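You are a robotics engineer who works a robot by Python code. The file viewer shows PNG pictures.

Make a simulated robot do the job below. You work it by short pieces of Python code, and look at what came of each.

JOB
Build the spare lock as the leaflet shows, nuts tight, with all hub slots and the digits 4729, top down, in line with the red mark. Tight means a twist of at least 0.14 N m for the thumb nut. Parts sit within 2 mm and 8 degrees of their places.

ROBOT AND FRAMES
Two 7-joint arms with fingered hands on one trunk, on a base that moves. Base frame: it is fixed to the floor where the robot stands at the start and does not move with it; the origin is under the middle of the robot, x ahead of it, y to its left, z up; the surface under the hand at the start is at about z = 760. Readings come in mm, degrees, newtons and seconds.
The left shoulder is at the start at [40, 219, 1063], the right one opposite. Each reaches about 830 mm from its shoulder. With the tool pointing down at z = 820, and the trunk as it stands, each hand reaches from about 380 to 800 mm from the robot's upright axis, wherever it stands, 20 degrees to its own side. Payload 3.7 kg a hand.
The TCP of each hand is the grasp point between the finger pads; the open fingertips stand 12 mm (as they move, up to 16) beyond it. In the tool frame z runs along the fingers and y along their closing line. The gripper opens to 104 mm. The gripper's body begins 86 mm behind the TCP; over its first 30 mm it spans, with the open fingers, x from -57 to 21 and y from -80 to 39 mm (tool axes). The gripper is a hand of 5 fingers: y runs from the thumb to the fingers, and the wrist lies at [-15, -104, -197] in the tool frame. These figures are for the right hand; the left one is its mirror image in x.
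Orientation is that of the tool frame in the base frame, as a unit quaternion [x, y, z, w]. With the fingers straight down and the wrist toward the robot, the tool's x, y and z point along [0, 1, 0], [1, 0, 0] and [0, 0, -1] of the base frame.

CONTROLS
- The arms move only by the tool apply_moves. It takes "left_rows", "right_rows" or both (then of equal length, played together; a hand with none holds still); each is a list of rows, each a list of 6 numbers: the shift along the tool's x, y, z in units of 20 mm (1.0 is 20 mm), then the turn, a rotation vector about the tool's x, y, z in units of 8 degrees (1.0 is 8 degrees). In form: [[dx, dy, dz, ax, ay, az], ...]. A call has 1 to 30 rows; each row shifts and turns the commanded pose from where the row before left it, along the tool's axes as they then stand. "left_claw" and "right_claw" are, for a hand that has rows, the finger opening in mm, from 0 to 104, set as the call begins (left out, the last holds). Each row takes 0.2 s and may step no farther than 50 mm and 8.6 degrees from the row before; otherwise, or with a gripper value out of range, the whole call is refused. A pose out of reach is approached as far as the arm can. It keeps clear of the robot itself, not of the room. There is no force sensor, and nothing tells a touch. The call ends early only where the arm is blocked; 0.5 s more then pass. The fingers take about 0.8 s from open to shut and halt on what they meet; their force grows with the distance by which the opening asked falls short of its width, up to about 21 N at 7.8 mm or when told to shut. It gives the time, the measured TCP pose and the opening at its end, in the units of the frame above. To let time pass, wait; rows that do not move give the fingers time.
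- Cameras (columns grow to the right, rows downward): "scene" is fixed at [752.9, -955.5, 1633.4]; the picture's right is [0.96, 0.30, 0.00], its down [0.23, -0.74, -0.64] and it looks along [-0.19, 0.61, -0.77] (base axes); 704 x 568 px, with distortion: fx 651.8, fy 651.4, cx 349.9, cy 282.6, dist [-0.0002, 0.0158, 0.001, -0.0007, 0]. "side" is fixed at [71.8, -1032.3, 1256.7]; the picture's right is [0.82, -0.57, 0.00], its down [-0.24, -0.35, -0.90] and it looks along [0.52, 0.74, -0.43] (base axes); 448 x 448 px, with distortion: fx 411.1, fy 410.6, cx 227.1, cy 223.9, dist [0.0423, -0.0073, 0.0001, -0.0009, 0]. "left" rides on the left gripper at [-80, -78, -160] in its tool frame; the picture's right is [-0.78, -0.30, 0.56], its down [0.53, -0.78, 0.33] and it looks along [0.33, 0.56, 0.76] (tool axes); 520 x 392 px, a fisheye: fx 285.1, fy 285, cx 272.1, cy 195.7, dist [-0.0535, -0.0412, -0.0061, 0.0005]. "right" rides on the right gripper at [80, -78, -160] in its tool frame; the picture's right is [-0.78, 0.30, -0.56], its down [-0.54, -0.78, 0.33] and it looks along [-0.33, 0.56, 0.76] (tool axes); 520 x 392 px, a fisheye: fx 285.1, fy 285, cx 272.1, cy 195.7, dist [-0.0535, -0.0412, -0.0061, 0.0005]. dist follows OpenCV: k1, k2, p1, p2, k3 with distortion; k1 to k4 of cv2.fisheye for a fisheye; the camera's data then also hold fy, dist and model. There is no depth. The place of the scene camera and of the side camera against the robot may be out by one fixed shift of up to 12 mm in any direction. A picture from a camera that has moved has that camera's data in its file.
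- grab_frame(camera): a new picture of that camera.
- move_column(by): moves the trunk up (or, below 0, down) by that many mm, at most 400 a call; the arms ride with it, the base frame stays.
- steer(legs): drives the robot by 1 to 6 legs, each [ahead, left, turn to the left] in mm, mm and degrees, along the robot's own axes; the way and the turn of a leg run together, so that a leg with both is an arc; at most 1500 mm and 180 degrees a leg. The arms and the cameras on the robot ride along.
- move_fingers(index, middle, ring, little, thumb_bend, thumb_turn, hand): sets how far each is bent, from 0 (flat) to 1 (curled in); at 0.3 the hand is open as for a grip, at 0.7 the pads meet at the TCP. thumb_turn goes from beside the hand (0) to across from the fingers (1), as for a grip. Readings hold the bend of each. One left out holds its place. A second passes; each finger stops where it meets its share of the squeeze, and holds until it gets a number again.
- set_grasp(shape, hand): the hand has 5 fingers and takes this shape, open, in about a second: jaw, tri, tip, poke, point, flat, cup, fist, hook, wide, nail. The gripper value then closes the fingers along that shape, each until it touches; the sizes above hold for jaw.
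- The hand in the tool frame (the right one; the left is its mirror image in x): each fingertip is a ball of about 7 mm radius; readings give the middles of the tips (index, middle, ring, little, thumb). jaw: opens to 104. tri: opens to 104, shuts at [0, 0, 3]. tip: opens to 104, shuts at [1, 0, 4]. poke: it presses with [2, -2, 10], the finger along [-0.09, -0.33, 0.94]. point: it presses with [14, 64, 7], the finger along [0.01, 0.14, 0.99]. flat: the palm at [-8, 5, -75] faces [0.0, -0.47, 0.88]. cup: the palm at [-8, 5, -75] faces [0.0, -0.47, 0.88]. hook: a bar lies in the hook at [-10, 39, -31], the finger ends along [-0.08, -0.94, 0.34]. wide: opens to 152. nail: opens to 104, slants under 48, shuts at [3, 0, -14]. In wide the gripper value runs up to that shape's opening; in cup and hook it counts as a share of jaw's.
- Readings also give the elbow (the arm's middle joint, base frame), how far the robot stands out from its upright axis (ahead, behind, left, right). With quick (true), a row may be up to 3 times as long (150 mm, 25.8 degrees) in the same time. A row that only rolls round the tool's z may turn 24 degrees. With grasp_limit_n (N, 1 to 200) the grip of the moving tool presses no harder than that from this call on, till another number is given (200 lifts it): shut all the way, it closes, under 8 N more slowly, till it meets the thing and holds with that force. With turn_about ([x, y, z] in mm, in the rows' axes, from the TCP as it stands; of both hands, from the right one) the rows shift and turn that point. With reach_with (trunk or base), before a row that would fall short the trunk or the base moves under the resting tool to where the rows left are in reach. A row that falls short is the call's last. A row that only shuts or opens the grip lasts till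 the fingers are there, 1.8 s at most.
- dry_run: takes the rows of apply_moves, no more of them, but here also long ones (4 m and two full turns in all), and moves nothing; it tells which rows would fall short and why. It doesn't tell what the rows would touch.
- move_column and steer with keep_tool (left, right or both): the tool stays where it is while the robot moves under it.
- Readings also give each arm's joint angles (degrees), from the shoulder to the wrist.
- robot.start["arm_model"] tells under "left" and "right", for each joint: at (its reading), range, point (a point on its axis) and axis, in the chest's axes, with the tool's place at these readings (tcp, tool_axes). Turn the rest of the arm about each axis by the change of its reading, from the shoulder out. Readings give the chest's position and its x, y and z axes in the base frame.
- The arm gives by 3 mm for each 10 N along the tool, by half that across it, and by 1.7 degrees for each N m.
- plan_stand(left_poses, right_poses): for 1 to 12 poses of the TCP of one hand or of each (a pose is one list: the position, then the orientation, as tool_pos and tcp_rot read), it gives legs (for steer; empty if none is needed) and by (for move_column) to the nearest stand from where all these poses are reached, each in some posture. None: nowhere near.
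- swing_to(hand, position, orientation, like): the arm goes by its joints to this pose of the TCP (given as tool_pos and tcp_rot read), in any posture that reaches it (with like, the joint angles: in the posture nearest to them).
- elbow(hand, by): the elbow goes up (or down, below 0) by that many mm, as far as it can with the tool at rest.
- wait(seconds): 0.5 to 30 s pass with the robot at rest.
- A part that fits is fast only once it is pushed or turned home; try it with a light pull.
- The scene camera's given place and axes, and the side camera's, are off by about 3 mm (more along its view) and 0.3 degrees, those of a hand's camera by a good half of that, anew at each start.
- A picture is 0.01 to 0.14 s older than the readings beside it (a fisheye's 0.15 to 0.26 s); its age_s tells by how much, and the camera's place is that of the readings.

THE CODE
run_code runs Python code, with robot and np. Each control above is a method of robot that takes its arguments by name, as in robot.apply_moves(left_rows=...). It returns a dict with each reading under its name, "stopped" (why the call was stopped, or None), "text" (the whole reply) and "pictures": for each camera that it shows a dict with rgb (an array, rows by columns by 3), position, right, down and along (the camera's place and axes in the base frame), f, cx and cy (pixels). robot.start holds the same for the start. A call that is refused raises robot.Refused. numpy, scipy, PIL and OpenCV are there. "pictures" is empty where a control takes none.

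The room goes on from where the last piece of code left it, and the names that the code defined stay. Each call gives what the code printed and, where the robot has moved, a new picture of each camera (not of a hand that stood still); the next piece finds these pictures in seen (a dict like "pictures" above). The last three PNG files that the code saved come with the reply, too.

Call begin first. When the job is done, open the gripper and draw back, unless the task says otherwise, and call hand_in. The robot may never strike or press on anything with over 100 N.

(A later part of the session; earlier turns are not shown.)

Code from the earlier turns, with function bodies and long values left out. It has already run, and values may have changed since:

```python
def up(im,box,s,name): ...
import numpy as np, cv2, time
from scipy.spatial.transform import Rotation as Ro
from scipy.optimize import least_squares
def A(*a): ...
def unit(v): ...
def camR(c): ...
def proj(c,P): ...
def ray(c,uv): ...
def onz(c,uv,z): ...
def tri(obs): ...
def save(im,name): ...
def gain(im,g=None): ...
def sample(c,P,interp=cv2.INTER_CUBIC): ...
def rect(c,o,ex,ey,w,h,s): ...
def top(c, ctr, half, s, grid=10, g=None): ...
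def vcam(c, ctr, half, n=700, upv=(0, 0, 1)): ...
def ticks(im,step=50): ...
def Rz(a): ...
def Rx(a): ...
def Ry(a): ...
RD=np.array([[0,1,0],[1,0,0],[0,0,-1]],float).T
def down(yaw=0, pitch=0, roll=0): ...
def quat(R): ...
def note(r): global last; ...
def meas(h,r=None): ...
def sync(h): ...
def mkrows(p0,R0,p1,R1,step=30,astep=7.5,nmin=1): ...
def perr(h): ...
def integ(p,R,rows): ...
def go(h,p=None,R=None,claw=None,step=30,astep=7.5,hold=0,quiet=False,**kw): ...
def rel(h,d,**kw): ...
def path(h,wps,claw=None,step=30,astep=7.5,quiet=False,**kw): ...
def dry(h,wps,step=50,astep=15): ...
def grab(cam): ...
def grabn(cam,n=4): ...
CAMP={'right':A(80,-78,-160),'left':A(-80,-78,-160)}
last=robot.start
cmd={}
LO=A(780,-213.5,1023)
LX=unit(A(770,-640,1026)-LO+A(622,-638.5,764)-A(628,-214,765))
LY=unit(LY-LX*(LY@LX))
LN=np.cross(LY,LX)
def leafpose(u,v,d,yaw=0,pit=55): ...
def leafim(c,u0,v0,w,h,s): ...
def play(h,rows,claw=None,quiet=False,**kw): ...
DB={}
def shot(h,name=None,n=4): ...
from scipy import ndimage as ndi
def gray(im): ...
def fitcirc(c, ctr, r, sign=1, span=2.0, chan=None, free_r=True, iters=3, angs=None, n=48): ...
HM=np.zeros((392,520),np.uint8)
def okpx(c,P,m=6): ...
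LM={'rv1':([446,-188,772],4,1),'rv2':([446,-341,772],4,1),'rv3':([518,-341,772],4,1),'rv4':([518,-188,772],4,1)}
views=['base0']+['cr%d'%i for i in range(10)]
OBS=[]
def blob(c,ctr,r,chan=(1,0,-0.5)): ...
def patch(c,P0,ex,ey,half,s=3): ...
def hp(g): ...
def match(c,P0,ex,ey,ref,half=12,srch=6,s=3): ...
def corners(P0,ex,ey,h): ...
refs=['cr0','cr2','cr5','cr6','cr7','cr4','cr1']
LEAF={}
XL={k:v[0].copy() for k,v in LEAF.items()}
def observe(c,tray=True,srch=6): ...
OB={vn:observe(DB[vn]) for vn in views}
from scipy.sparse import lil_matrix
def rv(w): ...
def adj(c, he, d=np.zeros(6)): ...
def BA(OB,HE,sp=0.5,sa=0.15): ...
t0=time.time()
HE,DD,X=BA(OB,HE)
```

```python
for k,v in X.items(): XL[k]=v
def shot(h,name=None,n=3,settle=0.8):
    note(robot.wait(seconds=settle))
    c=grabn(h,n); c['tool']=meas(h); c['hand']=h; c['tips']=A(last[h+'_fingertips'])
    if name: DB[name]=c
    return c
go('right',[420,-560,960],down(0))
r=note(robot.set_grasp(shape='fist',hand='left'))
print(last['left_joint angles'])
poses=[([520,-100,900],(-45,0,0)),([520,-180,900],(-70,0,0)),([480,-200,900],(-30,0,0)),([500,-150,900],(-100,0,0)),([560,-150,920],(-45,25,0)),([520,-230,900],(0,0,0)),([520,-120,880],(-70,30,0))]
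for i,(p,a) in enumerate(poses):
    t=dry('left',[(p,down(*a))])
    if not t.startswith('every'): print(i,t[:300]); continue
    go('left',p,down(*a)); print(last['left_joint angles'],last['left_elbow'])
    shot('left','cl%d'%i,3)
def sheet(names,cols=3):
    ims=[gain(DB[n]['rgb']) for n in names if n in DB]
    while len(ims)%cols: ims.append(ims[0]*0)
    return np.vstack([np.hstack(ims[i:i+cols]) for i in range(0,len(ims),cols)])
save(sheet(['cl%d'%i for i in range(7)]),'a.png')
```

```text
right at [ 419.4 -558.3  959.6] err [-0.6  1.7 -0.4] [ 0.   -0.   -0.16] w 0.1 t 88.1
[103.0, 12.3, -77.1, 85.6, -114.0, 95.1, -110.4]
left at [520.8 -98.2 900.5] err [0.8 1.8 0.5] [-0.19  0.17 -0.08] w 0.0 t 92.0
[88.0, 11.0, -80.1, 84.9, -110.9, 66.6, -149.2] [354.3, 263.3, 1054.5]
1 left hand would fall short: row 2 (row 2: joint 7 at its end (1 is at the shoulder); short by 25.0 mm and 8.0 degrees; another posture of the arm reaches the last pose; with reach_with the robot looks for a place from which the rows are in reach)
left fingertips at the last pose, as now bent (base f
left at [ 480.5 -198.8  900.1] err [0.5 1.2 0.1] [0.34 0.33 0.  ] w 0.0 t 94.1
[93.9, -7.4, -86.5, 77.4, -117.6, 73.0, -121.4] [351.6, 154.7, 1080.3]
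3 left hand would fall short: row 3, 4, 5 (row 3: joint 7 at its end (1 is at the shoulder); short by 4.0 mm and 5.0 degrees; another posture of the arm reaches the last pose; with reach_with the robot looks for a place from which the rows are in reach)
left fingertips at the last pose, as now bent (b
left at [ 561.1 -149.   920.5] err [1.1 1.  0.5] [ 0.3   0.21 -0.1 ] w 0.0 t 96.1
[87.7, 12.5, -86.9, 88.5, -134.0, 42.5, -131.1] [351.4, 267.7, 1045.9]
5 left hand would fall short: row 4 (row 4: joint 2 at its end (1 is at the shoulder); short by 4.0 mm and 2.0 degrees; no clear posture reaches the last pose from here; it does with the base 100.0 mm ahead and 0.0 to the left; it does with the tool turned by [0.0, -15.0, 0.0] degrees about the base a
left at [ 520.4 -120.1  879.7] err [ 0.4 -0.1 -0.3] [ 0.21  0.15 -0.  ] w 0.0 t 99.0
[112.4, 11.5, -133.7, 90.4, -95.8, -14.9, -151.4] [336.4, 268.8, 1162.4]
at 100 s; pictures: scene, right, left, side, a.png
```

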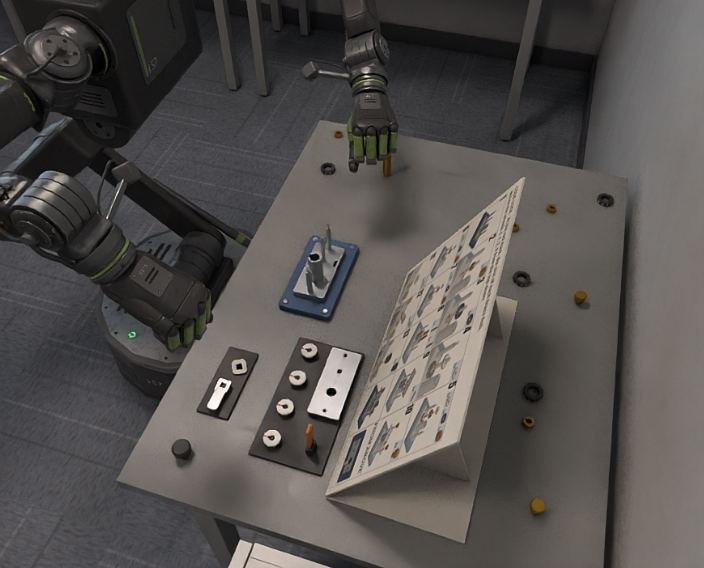

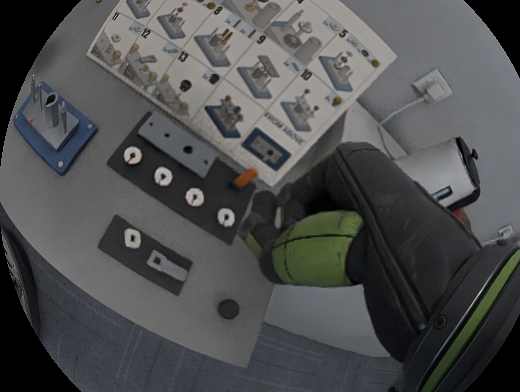

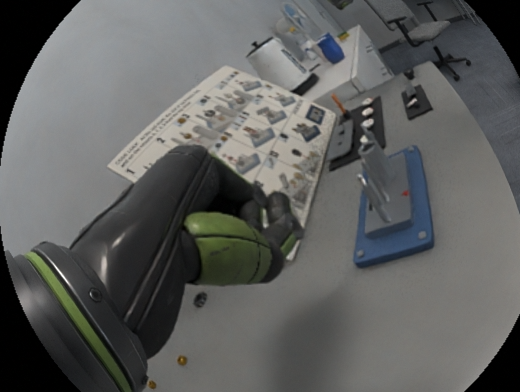

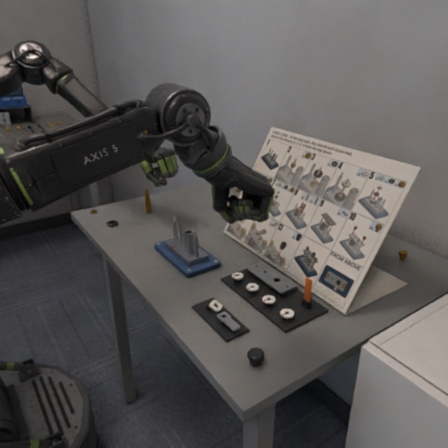

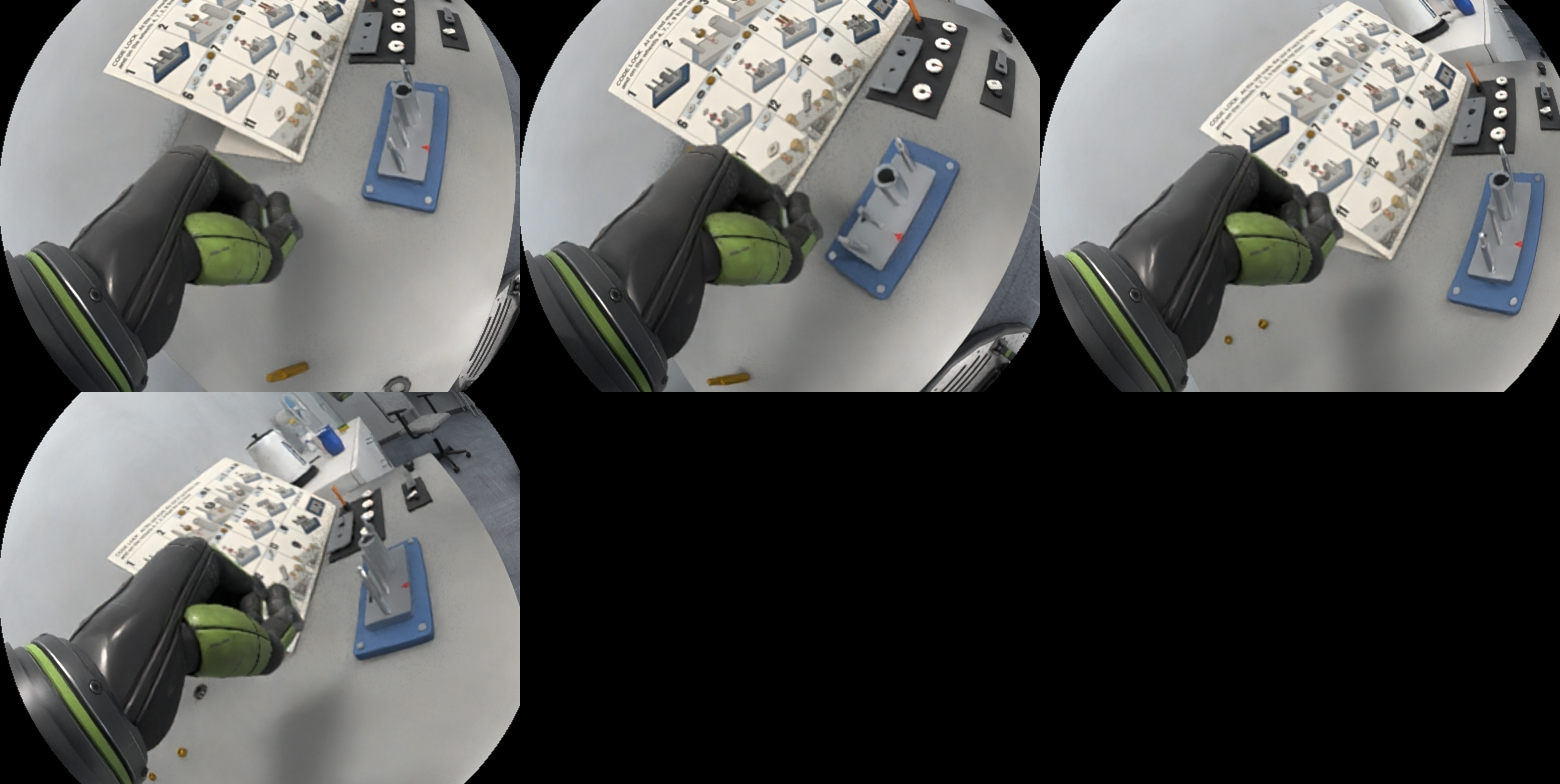

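```python
AM=robot.start['arm_model']
def rod(a,t):
    K=np.array([[0,-a[2],a[1]],[a[2],0,-a[0]],[-a[1],a[0],0]]); return np.eye(3)+np.sin(t)*K+(1-np.cos(t))*K@K
KM={h:dict(at=A(AM[h]['at']),pt=A(AM[h]['point']),ax=A([unit(a) for a in AM[h]['axis']]),rng=A(AM[h]['range']),tcp=A(AM[h]['tcp']),R=A(AM[h]['tool_axes']).T) for h in AM}
def chest(): return A(last['chest position']),A(last['chest axes']).T
def fk(h,q,ch=None):
    m=KM[h]; t,R=ch if ch is not None else chest(); t=A(t); pts=[];axs=[]
    for i in range(7):
        p=R@m['pt'][i]+t; a=R@m['ax'][i]; pts.append(p); axs.append(a)
        D=rod(a,np.radians(q[i]-m['at'][i])); R=D@R; t=p+D@(t-p)
    return R@m['tcp']+t,R@m['R'],A(pts),A(axs)
def ik(h,p,R,q0,ch=None,margin=3,iters=60):
    q=A(q0).copy(); m=KM[h]
    for it in range(iters):
        pp,RR,pts,axs=fk(h,q,ch)
        e=np.concatenate([(p-pp)/200,Ro.from_matrix(R@RR.T).as_rotvec()])
        if np.abs(e).max()<1e-3: return q
        J=np.vstack([np.cross(axs,pp-pts).T/200,axs.T])
        for k in range(3):
            dq=np.degrees(J.T@np.linalg.solve(J@J.T+2e-3*np.eye(6),e))
            hit=((q<=m['rng'][:,0]+margin+1e-6)&(dq<0))|((q>=m['rng'][:,1]-margin-1e-6)&(dq>0))
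            if not hit.any(): break
            J[:,hit]=0
        dq*=min(1,20/(np.abs(dq).max()+1e-9)); q=np.clip(q+dq,m['rng'][:,0]+margin,m['rng'][:,1]-margin)
    return None
for h in ('left','right'):
    p,R,pts,_=fk(h,last[h+'_joint angles']); print(h,p-meas(h)[0],pts[3],last[h+'_elbow'],R.T@(pts[5]-p),R.T@(pts[6]-p))
for n in ['cl0','cl2','cl4','cl6']: OB[n]=observe(DB[n],srch=9); print(n,len(OB[n]))
HE,DD,X=BA(OB,HE)
for k in LM: print(k,X.get(k))
```

```text
left [-2.36  1.56  0.92] [ 334.97  267.85 1163.67] [336.4, 268.8, 1162.4] [  15.04 -104.45 -197.22] [  14.96  -71.35 -153.32]
right [-1.78  0.69  0.83] [  32.16 -536.2  1081.19] [31.1, -537.4, 1081.0] [ -15.   -104.51 -197.26] [ -15.01  -71.35 -153.33]
cl0 49
cl2 75
cl4 50
cl6 6
px rms 0.12839417389671065 n 834
HE r [ 1.32  0.59  4.59 -0.19  0.25  0.37] [0.54 0.51 0.66 0.09 0.09 0.09]
HE l [ 1.04  0.13  0.65 -0.06  0.04  0.17] [0.78 0.73 0.74 0.11 0.11 0.11]
base0 [-0.65  0.14 -0.54  0.01  0.09 -0.05]
cr0 [ 0.58  0.79 -0.38  0.12  0.2   0.1 ]
cr1 [-0.46  0.68 -0.08 -0.21 -0.03 -0.17]
cr2 [ 0.25 -0.41  0.42  0.02  0.02 -0.09]
cr3 [-0.44 -0.17 -0.39 -0.19  0.05 -0.05]
cr4 [-0.42 -0.21 -0.09 -0.22 -0.17 -0.1 ]
cr5 [ 0.1  -0.28 -0.51  0.24 -0.01  0.03]
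cr6 [-0.61  0.08 -0.14  0.25  0.07  0.12]
cr7 [ 0.71  0.3   0.98 -0.09 -0.16  0.  ]
cr8 [ 1.49 -0.53  0.07 -0.01  0.   -0.05]
cr9 [-0.42 -0.21  0.29 -0.07  0.03  0.05]
cl0 [-0.25  0.53  0.24  0.09 -0.01 -0.03]
cl2 [-0.46 -0.12  0.17  0.06 -0.    0.03]
cl4 [ 0.75 -0.16 -0.29 -0.02 -0.   -0.02]
cl6 [-0.18 -0.43  0.25 -0.07  0.03 -0.04]
rv1 [ 449.12 -191.36  774.7 ]
rv2 [ 447.87 -341.35  775.08]
rv3 [ 517.79 -341.89  775.28]
rv4 [ 519.23 -191.86  774.9 ]
sp0 [ 519.03 -423.59  777.46]
sp1 [ 518.53 -475.4   777.62]
sp2 [ 518.14 -527.35  777.52]
sp3 [ 517.6 -579.4  777.3]
ch2 [ 575.68 -447.02  778.43]
ch3 [ 575.4  -484.89  778.4 ]
at 100 s; pictures: none, as the robot has not moved
```

```python
def handsph(h,p,R,shape='fist',w=30):
    s=[(-15,-104,-197,52),(-15,-71,-153,46),(-15,-42,-115,45),(85,-86,-172,28),(35,-75,-160,22),(0,-12,-85,32),(-32,-12,-85,32),(2,15,-55,28),(-32,15,-55,28),(5,-30,-60,25)]
    if shape=='fist': s+=[(15,10,-25,16),(10,-15,-35,18)]
    else: s+=[(2,w/2+7,-4,13),(2,-w/2-7,-4,13),(2,w/2+18,-24,15),(2,-w/2-22,-26,17)]
    s=A(s)
    if h=='left': s[:,0]*=-1
    return np.c_[p+s[:,:3]@R.T,s[:,3]]
def armsph(h,q,ch=None):
    _,_,pts,_=fk(h,q,ch); out=[]
    for t in np.linspace(0.15,1,7): out.append(list(pts[5]+(pts[3]-pts[5])*t)+[48+14*t])
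    for t in np.linspace(0.2,1,5): out.append(list(pts[3]+(pts[1]-pts[3])*t)+[60])
    return A(out)
def dbox(P,lo,hi): return np.linalg.norm(np.maximum(np.maximum(A(lo)-P,P-A(hi)),0),axis=1)
BOX={'table':([335,-705,600],[1000,165,762]),'wall':([1005,-3000,0],[1100,3000,3000]),'cab':([535,-1400,0],[1000,-728,795]),'kettle':([700,-1100,790],[1000,-770,1080]),'lock':([455,-330,760],[512,-203,845]),'blue':([437,-353,760],[530,-180,776]),'tray':([485,-605,760],[600,-397,782]),'spring':([560,-585,760],[580,-560,835]),'tray2':([390,-565,760],[440,-445,782]),'strut':([700,-640,760],[822,-215,880])}
def clear(Sp,skip=()):
    P=Sp[:,:3]; r=Sp[:,3]; d={k:(dbox(P,*b)-r).min() for k,b in BOX.items() if k not in skip}
    Q=(P-LO)@A([LX,LY,LN]).T; d['leaf']=(dbox(Q,[-3,-3,-6],[428,305,3])-r).min()
    k=min(d,key=d.get); return d[k],k
def gap(S1,S2): return (np.linalg.norm(S1[:,None,:3]-S2[None,:,:3],axis=2)-S1[:,None,3]-S2[None,:,3]).min()
def allsph(h,q,shape='fist',w=30,ch=None):
    p,R,_,_=fk(h,q,ch); return np.vstack([handsph(h,p,R,shape,w),armsph(h,q,ch)])
CAMR={h:DB[n]['tool'][1].T@camR(DB[n]).T for h,n in (('right','cr9'),('left','cl0'))}
def fakecam(h,p,R):
    c=dict(DB['cr9' if h=='right' else 'cl0']); M=R@CAMR[h]
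    c.update(position=p+R@CAMP[h],right=M[:,0],down=M[:,1],along=M[:,2],hand=h); return c
def Q(h): return A(last[h+'_joint angles'])
def other(h): return 'left' if h=='right' else 'right'
def plan_view(h,cp,tgt,rad=25,R0=None,n=1500,minclear=15,osph=None,seed=0,best=3,q0=None,ch=None,maxang=110,skip=()):
    rg=np.random.default_rng(seed); cp=A(cp); tgt=A(tgt); R0=cmd[h][1] if R0 is None else R0; q0=Q(h) if q0 is None else q0
    o=other(h)
    if osph is None: osph=allsph(o,Q(o),last[o+'_shape'],last[o+'_width'])
    cands=[]; d=unit(tgt-cp); e1=unit(np.cross(d,[.3,.2,1])); e2=np.cross(d,e1); c0=fakecam(h,np.zeros(3),np.eye(3))
    for i in range(n):
        px=A(rg.uniform(60,480),rg.uniform(40,350)); dt=ray(c0,px)
        R=Ro.from_rotvec(d*rg.uniform(-np.pi,np.pi)).as_matrix()@Ro.align_vectors([d],[dt])[0].as_matrix()
        ang=np.degrees(Ro.from_matrix(R@R0.T).magnitude())
        if ang>maxang: continue
        p=cp-R@CAMP[h]
        if not okpx(fakecam(h,p,R),corners(tgt,e1,e2,rad),10): continue
        hs=handsph(h,p,R)
        if clear(hs,skip)[0]<minclear or gap(hs,osph)<minclear: continue
        cands.append((ang+0.15*np.hypot(*(px-A(272,196))),p,R,px))
    cands.sort(key=lambda x:x[0]); out=[]
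    for cost,p,R,px in cands[:120]:
        q=ik(h,p,R,q0,ch,margin=6,iters=30)
        if q is None: continue
        s=allsph(h,q,ch=ch)
        if clear(s,skip)[0]<minclear or gap(s,osph)<minclear: continue
        out.append(dict(p=p,R=R,q=q,px=px,cost=cost+0.2*np.abs(q-q0).max(),cl=clear(s,skip),gap=gap(s,osph)))
        if len(out)>=best*3: break
    out.sort(key=lambda o:o['cost']); return out[:best]
def checkpath(h,wps,shape=None,w=30,skip=(),osph=None):
    p0,R0=cmd[h]; q=Q(h); o=other(h); shape=shape or last[h+'_shape']
    if osph is None: osph=allsph(o,Q(o),last[o+'_shape'],last[o+'_width'])
    worst=(1e9,''); g=1e9
    for p,R in wps:
        p=p0 if p is None else A(p); R=R0 if R is None else R
        for row in mkrows(p0,R0,p,R,20,7):
            p0,R0=integ(p0,R0,[row]); q2=ik(h,p0,R0,q,margin=0)
            if q2 is not None: q=q2; s=allsph(h,q,shape,w)
            else: s=handsph(h,p0,R0,shape,w)
            worst=min(worst,clear(s,skip)); g=min(g,gap(s,osph))
    return 'clear %.0f %s, gap %.0f; '%(worst[0],worst[1],g)+dry(h,wps).split('\n')[0][:330]
go('left',[480,-60,920],down(0))
note(robot.set_grasp(shape='nail',hand='left')); go('left',claw=20,hold=3)
V=plan_view('right',[480,-200,945],[480,-60,945],45)
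for v in V: print(v['p'],Ro.from_matrix(v['R']@RD.T).as_euler('ZYX',degrees=True),v['q'],v['px'],v['cl'],v['gap'])
if V: print(checkpath('right',[([420,-400,1000],None),(V[0]['p'],V[0]['R'])]))
```

```text
left at [477.6 -59.9 923.1] err [-2.4  0.1  3.1] [ 0.08  0.08 -0.24] w 0.0 t 102.9
left at [480.4 -58.3 921.1] err [0.4 1.7 1.1] [ 0.16  0.16 -0.24] w 20.0 t 107.0
[602.35 -49.5  923.46] [ 62.26 -59.48  14.22] [ 53.25  27.37 -41.31  64.85 140.44 -53.29 -77.01] [110.35 134.66] (np.float64(17.96675142986608), 'lock') 49.11756369151753
[566.82 -27.04 919.86] [ 87.18 -56.05   0.64] [ 60.18  26.78 -51.17  60.9  145.61 -64.52 -84.29] [177.5  143.87] (np.float64(35.58528116955969), 'lock') 15.991521299290767
[392.36 -41.78 871.71] [ 38.51  57.89 112.21] [ 34.51  48.62 -44.8  108.18 115.66 -54.68  84.76] [105.14 180.15] (np.float64(27.555691962792878), 'lock') 41.4441286445451
clear 8 lock, gap 41; every row is in reach
at 107 s; pictures: scene, left, side
```

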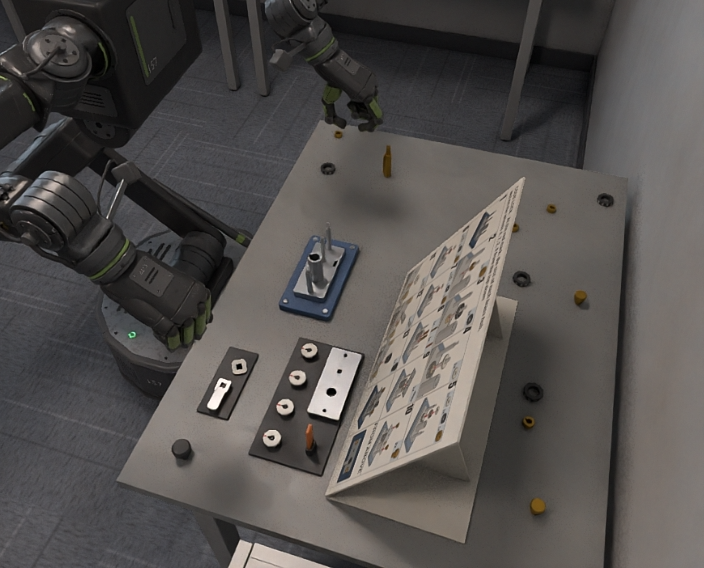

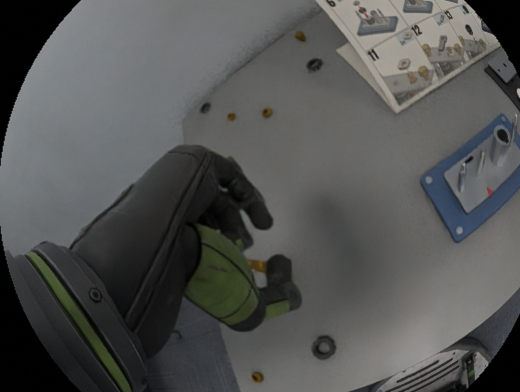

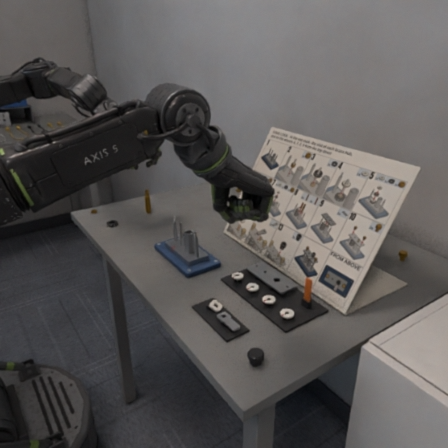

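```python
go('left',[480,-60,1000])
v=V[0]; p=v['p']+A(0,0,75)
wps=[([430,-420,1050],None),(p,v['R'])]
print(checkpath('right',wps))
path('right',wps); print(last['right_elbow'])
ims=[]
def sideview(c,ctr,ex,half,s,grid=10,g=None):
    ctr=A(ctr); ex=A(ex); im=gain(rect(c,ctr-ex*half+A(0,0,half),ex,[0,0,-1],2*half,2*half,s),g).copy()
    if grid:
      for a in np.arange(-(half//grid)*grid,half,grid):
        for b in np.arange(-(half//grid)*grid,half,grid): cv2.circle(im,(int((half+a)*s),int((half+b)*s)),2 if a==0 and b==0 else 1,(255,0,0) if a==0 and b==0 else (0,255,255),-1)
    return im
for sh,w in (('nail',16),('nail',30),('tip',16),('tri',16)):
    note(robot.set_grasp(shape=sh,hand='left')); go('left',claw=w,hold=3,quiet=True)
    c=adj(shot('right','fing_%s%d'%(sh,w)),HE['right'])
    ims.append(sideview(c,meas('left')[0]+A(0,0,20),[1,0,0],60,5.5,g=2.2)); print(last['left_fingertips'])
save(np.vstack([np.hstack(ims[:2]),np.hstack(ims[2:])]),'a.png')
```

```text
left at [ 480.1  -57.6 1000.3] err [0.1 2.4 0.3] [ 0.16  0.16 -0.16] w 20.0 t 107.9
clear 51 lock, gap 44; every row is in reach
right at [603.6 -47.8 999.2] err [1.25 1.7  0.74] [-0.2   0.1   0.04] w 0.1 t 112.6
[293.7, -314.2, 889.7]
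[[-2.5, 14.6, -13.7], [8.4, -4.0, -48.2], [24.8, -7.0, -54.9], [37.1, -8.1, -62.2], [-2.3, -16.1, -14.4]]
[[-2.4, 22.9, -13.4], [8.4, -4.0, -48.2], [24.8, -7.0, -54.9], [36.1, -7.5, -61.7], [-3.0, -23.1, -15.3]]
[[-1.2, 14.8, 3.9], [8.4, -4.0, -48.2], [24.8, -7.0, -54.9], [36.1, -8.0, -61.3], [0.3, -16.1, 3.7]]
[[-8.9, 14.9, 3.6], [8.3, 14.8, 4.5], [24.8, -7.0, -54.9], [35.9, -8.1, -61.8], [-0.7, -15.6, 3.9]]
at 129 s; pictures: scene, right, left, side, a.png
```

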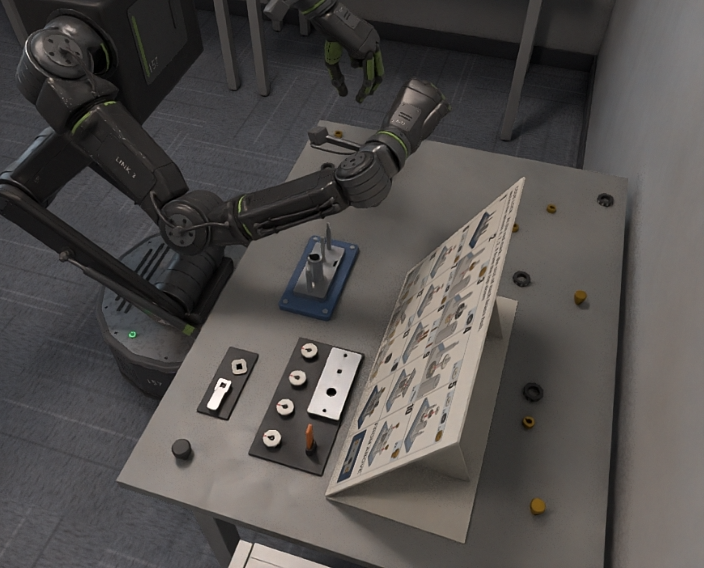

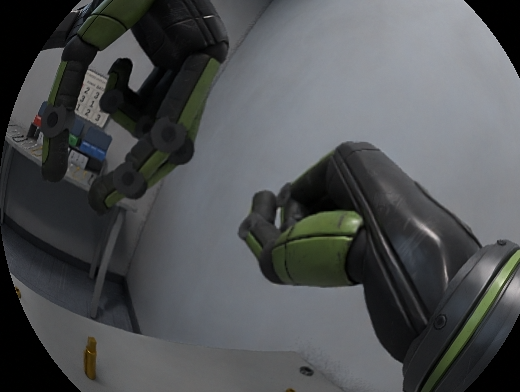

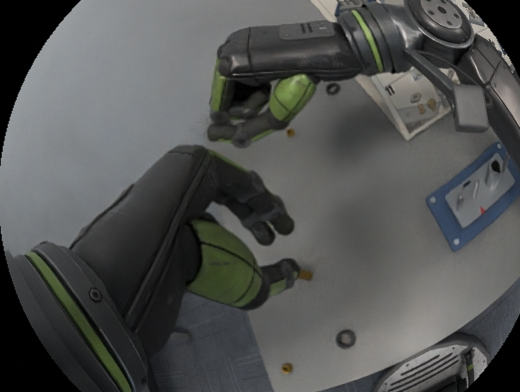

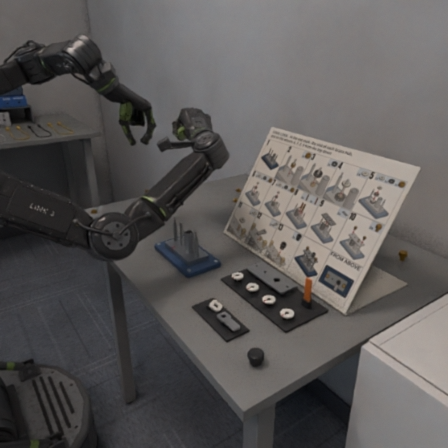

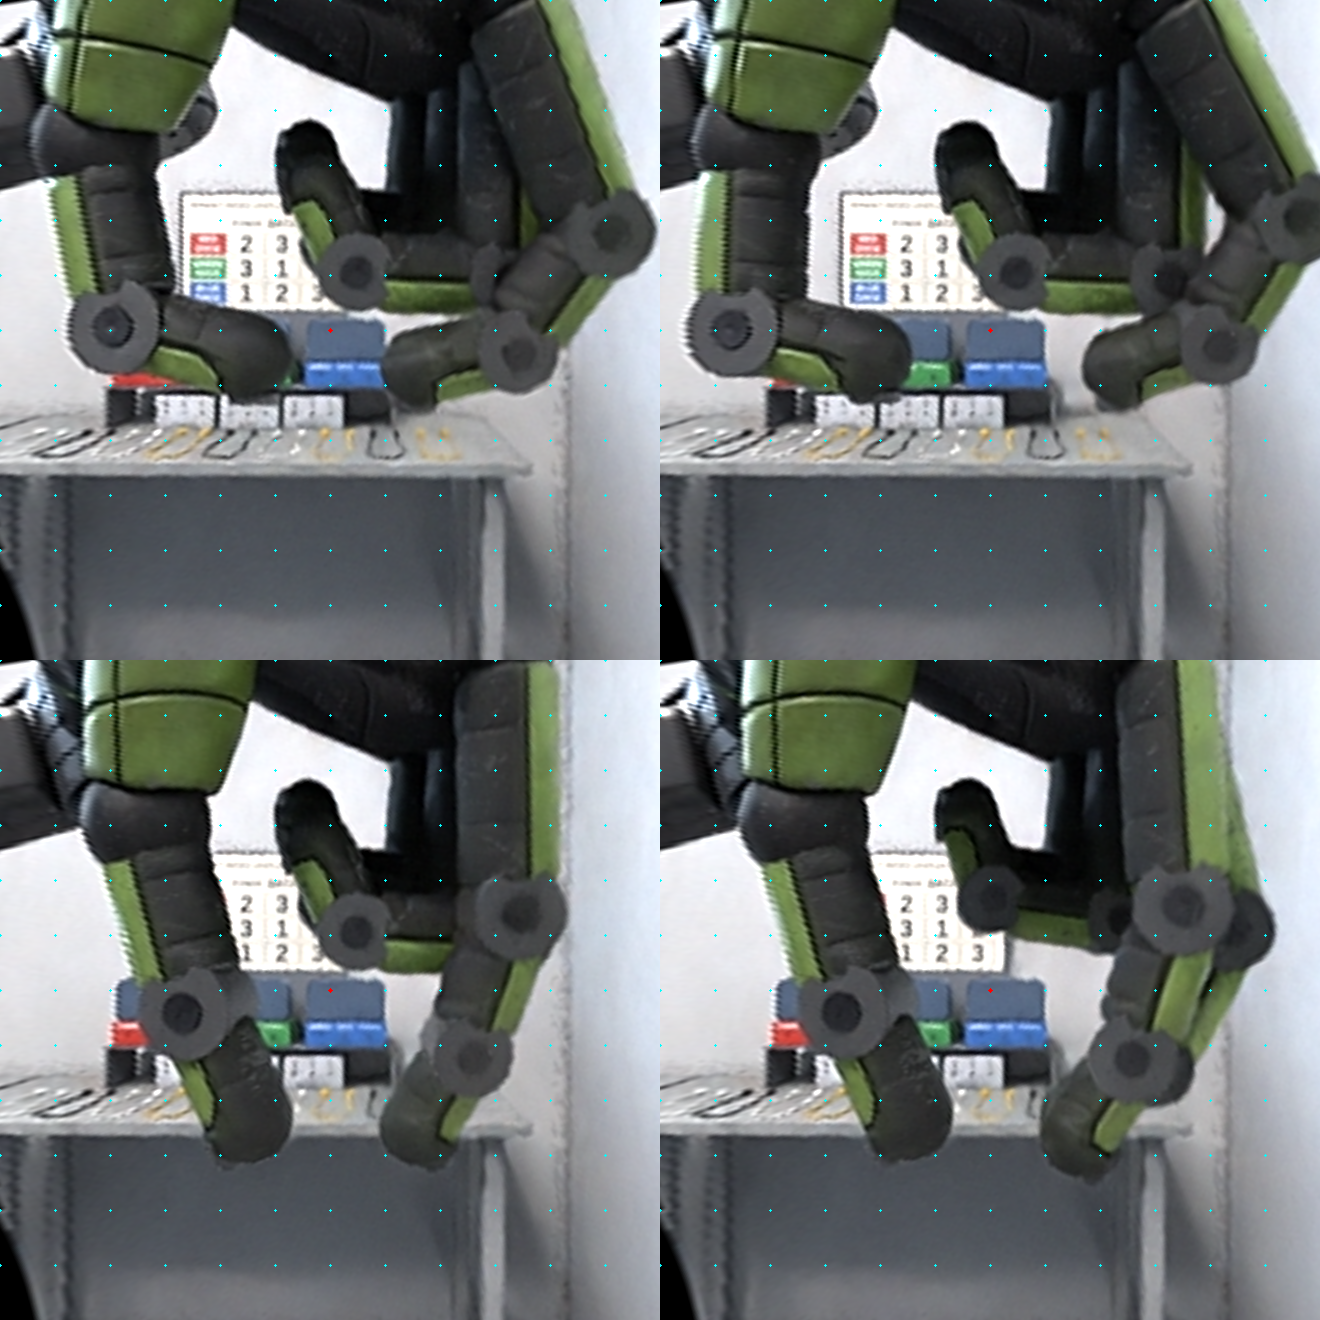

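```python
print(checkpath('left',[([470,100,1050],None),([450,400,1020],down(0))]))
path('left',[([470,100,1050],None),([450,400,1020],down(0))])
BOX['pin']=([517,14,760],[537,34,830])
def eul(R): return Ro.from_matrix(R@RD.T).as_euler('ZYX',degrees=True)*A(1,-1,1)
def showV(V):
    for v in V: print(v['p'],eul(v['R']),v['q'].round(),v['px'].round(),'cl %.0f %s gap %.0f'%(*v['cl'],v['gap']))
for cp,tg in (([400,0,900],[406,12,765]),([390,110,900],[391,124,765]),([340,-40,830],[406,12,765])):
    V=plan_view('right',cp,tg,25,n=2500); print(cp); showV(V)
```

```text
clear 216 lock, gap 46; every row is in reach
left at [ 448.7  402.9 1023.2] err [-1.3  2.9  3.2] [-0.    0.   -0.16] w 15.3 t 133.1
[400, 0, 900]
[482.63 135.19 786.07] [134.89 -22.37 -32.82] [ 62.   3. -66.  84.  64. -75. -81.] [ 76. 115.] cl 16 table gap 262
[390, 110, 900]
[495.7  197.7  761.36] [81.82  9.34 -4.44] [ 60.  -3. -64.  67.  66. -55. -27.] [ 81. 296.] cl 16 table gap 249
[467.13 216.43 755.75] [92.3   9.5  -0.48] [ 60.  -8. -63.  60.  77. -60. -41.] [101. 310.] cl 22 table gap 239
[421.39 223.12 744.11] [103.62   8.63   7.94] [ 61. -14. -63.  49.  87. -71. -53.] [144. 332.] cl 18 table gap 233
[340, -40, 830]
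[489.96  78.18 789.62] [ 91.77  30.06 -32.56] [ 31.  19. -45. 102.  61. -39. -52.] [148. 289.] cl 16 pin gap 318
[505.67  62.86 822.32] [ 90.58  35.42 -42.16] [ 26.  19. -39. 107.  54. -33. -53.] [ 97. 276.] cl 24 pin gap 318
[474.64  98.37 801.54] [104.75  25.15 -41.07] [ 33.  17. -45. 103.  66. -44. -66.] [132. 303.] cl 33 table gap 318
at 133 s; pictures: scene, left, side
```

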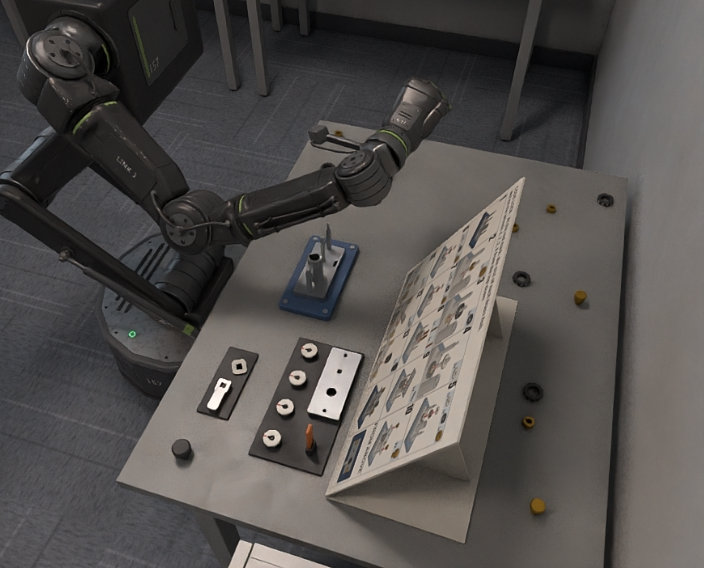

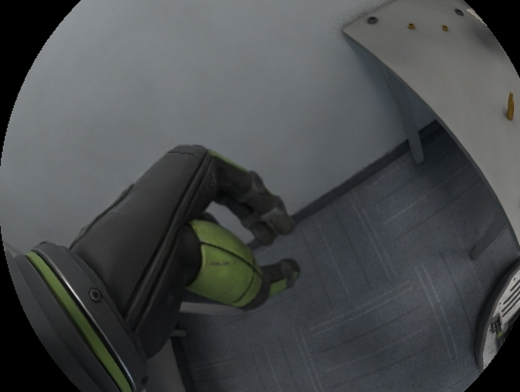

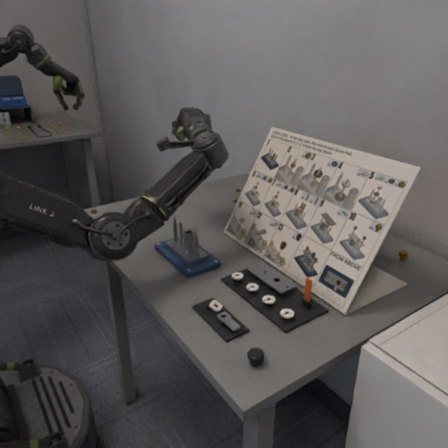

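```python
def column(by,**kw):
    z0={h:meas(h)[0] for h in cmd}; r=note(robot.move_column(by=by,**kw)); 
    if r['stopped']: print('STOPPED',r['stopped'])
    note(robot.wait(seconds=1.0))
    for h in cmd: cmd[h]=(meas(h)[0],cmd[h][1])
    print('chest',last['chest position'],last['trunk travel left (down, up)'])
column(130)
wps=[([480,-20,980],down(75,10)),([480,20,860],down(75,10))]
print(checkpath('right',wps)); path('right',wps); print(last['right_elbow'])
c=shot('right','n0')
wps=[([465,100,860],down(90,10)),([465,100,790],down(90,10))]
print(checkpath('right',wps)); path('right',wps); print(last['right_elbow'])
c=shot('right','n1')
ims=[]
for n in ('n0','n1'):
    c=adj(DB[n],HE['right'])
    ims.append(np.hstack([top(c,[407,10,767],25,12,grid=5),top(c,[392,122,767],25,12,grid=5)]))
save(np.vstack(ims),'a.png')
```

```text
chest [2.6, 1.8, 1187.3] [-424.0, 47.0]
clear 59 pin, gap 318; every row is in reach
right at [479.3  18.9 858.6] err [-0.7 -1.1 -1.4] [-0.03  0.07 -0.23] w 0.1 t 139.7
[262.8, -337.0, 993.2]
clear 29 pin, gap 318; every row is in reach
right at [464.1  98.5 788.9] err [-0.9 -1.5 -1.1] [0.21 0.1  0.12] w 0.1 t 142.2
[271.6, -253.7, 975.5]
at 143 s; pictures: scene, right, left, side, a.png
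```

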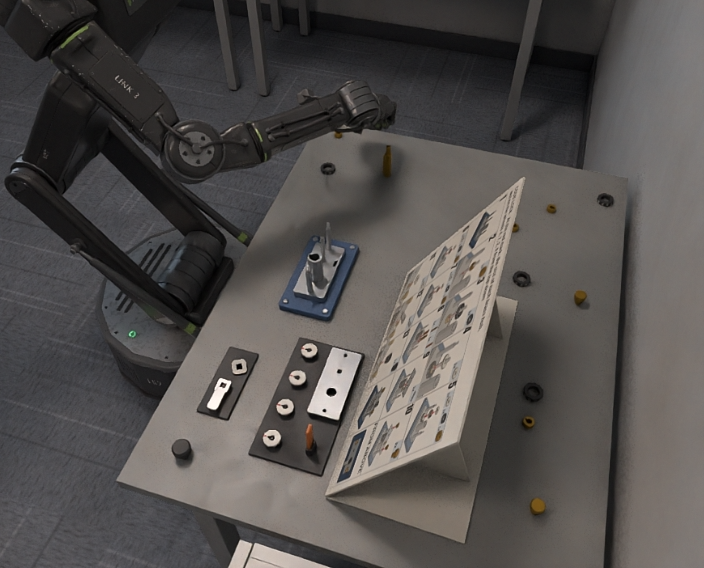

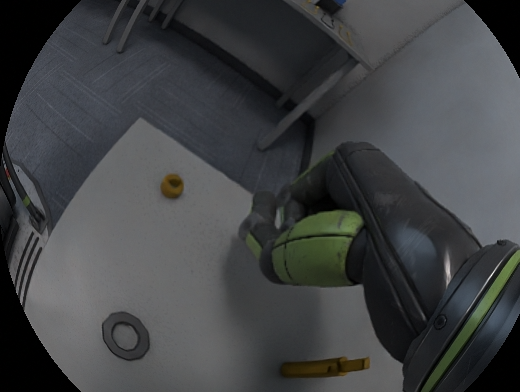

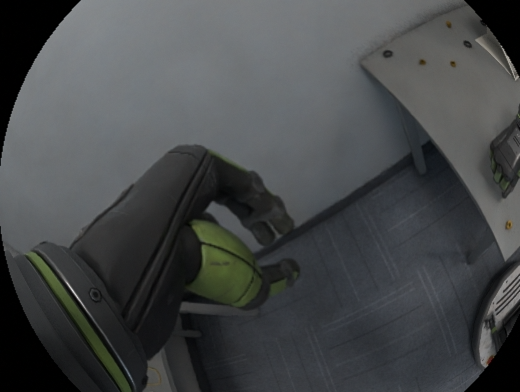

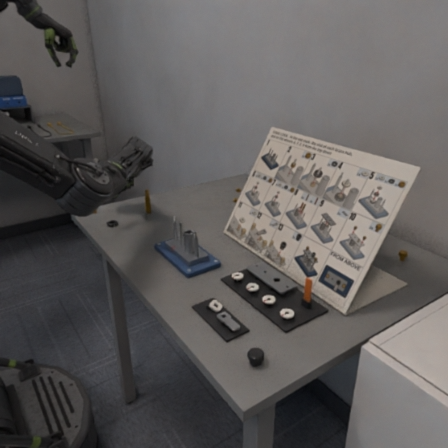

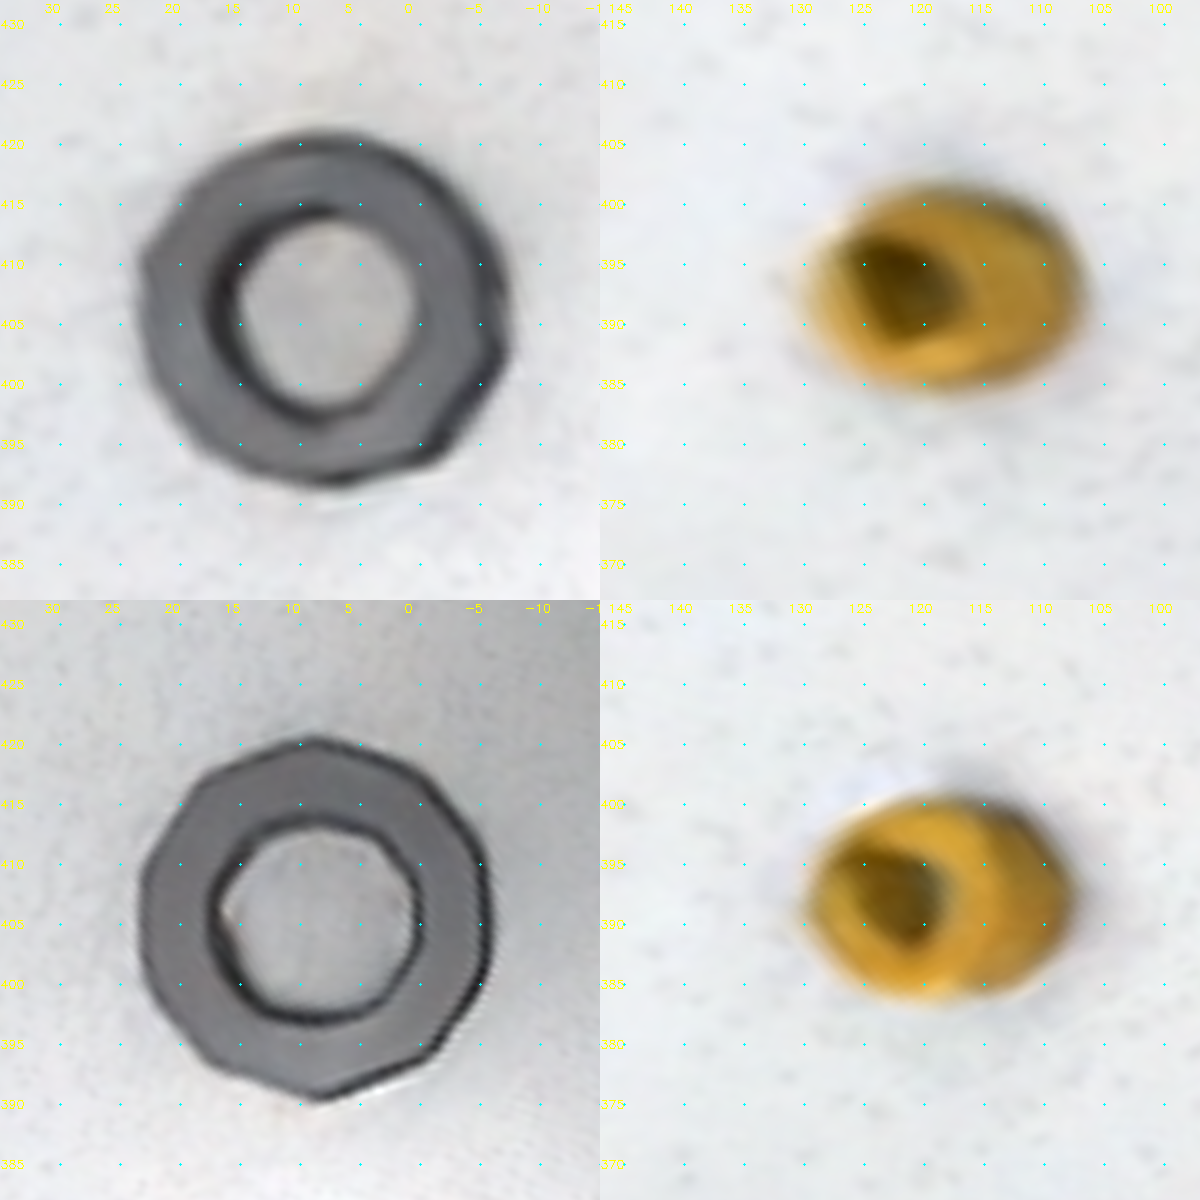

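```python
BOX['hubA']=([383,112,760],[401,131,770]); BOX['ringA']=([390,-7,760],[421,24,770])
wps=[([440,220,800],down(100,9,5)),([430,222,750],down(100,9,5))]
print(checkpath('right',wps)); path('right',wps); print(last['right_elbow'])
c=adj(shot('right','n2'),HE['right']); print(c['position'])
save(top(c,[392,121,768],16,25,grid=5),'a.png')
for cp,tg in (([330,-20,820],[406,8,765]),([360,-70,820],[406,8,765])):
    V=plan_view('right',cp,tg,22,n=4000); print(cp); showV(V)
```

```text
clear 22 table, gap 285; every row is in reach
right at [428.5 220.6 748.5] err [-1.5 -1.4 -1.5] [-0.03 -0.12 -0.15] w 0.1 t 144.8
[286.9, -106.7, 1029.0]
[383.96 112.55 899.72]
[330, -20, 820]
[499.87  73.62 798.45] [ 91.21  19.09 -47.27] [ 31.  22. -65.  91.  18. -15. -27.] [132. 289.] cl 29 table gap 318
[493.91  83.36 796.91] [ 95.98  13.46 -49.72] [ 35.  22. -71.  91.  18. -18. -29.] [129. 289.] cl 26 table gap 318
[502.66  67.75 796.08] [ 90.06  15.49 -48.39] [ 32.  22. -67.  92.  11. -19. -21.] [133. 273.] cl 26 table gap 318
[360, -70, 820]
[472.31  85.18 782.72] [112.36  23.16 -39.03] [  37.   21.  -64.   78.  111.  -32. -114.] [164. 243.] cl 16 table gap 318
[445.97 101.91 786.23] [111.07  39.73 -26.  ] [  33.   14.  -54.   66.  122.  -51. -117.] [186. 315.] cl 17 table gap 318
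[438.81 105.59 787.73] [124.53  24.17 -40.27] [  37.   18.  -62.   75.  113.  -44. -121.] [167. 294.] cl 20 table gap 318
at 146 s; pictures: scene, right, side, a.png
```

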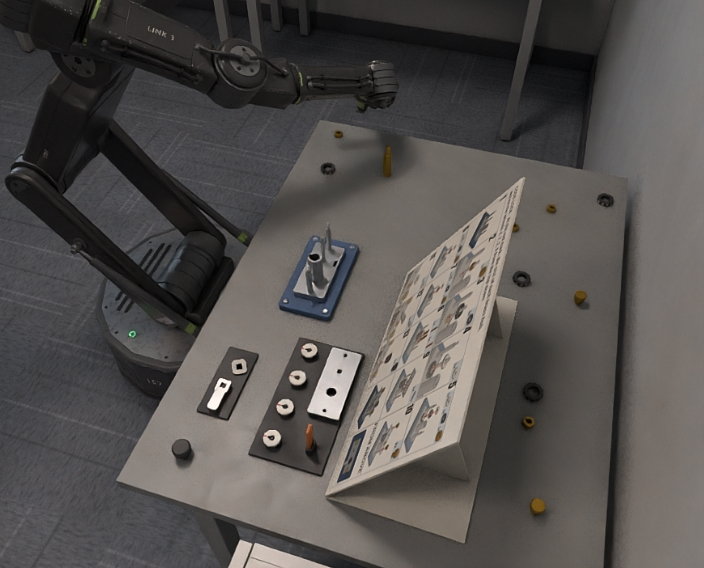

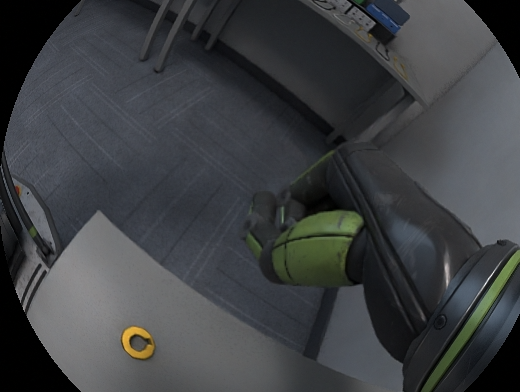

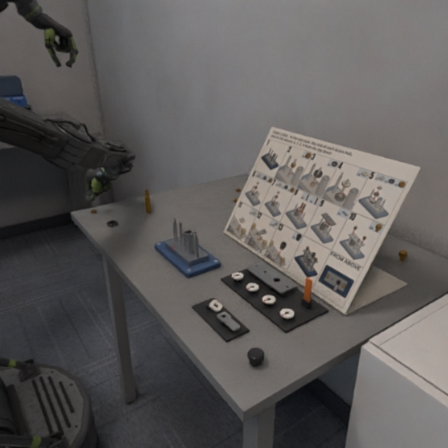

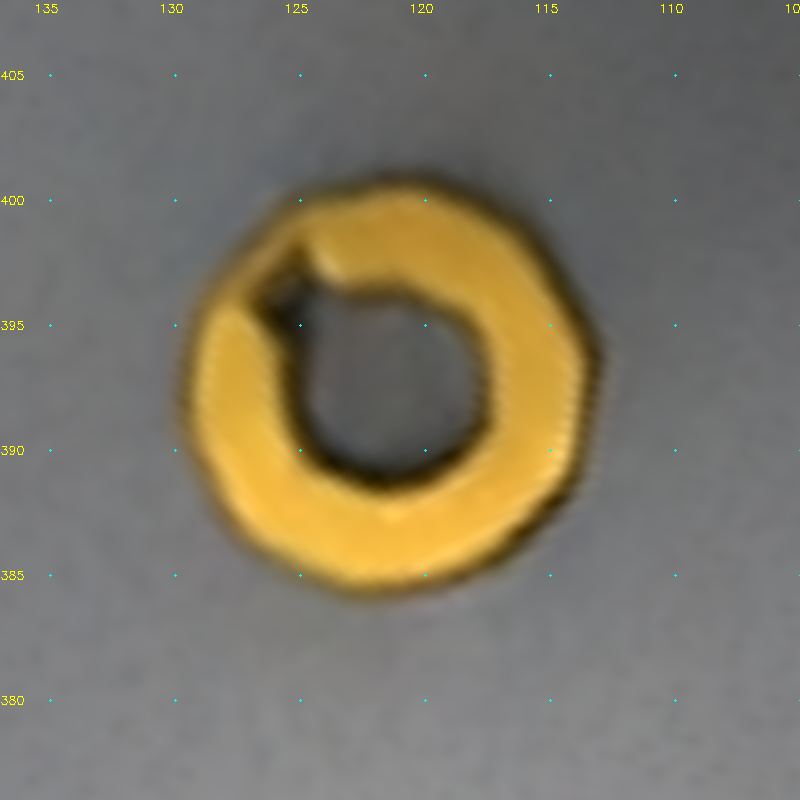

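```python
R=down(91,19,-47)
wps=[([430,222,860],None),([490,85,870],R),([490,75,805],R)]
print(checkpath('right',wps)); path('right',wps); print(last['right_elbow'])
c=adj(shot('right','n3',5),HE['right']); print(c['position'])
v=vcam(c,[406,8,763],22,800); save(ticks(gain(v['rgb'])),'a.png')
v=vcam(c,[527,22,795],45,800); save(ticks(gain(v['rgb'])),'b.png')
```

```text
clear 35 table, gap 245; every row is in reach
right at [489.4  72.1 803.7] err [-0.6 -2.9 -1.3] [-0.08 -0.1  -0.06] w 0.1 t 149.0
[220.8, -333.8, 952.9]
[323.08 -17.31 828.77]
at 150 s; pictures: scene, right, side, a.png, b.png
```

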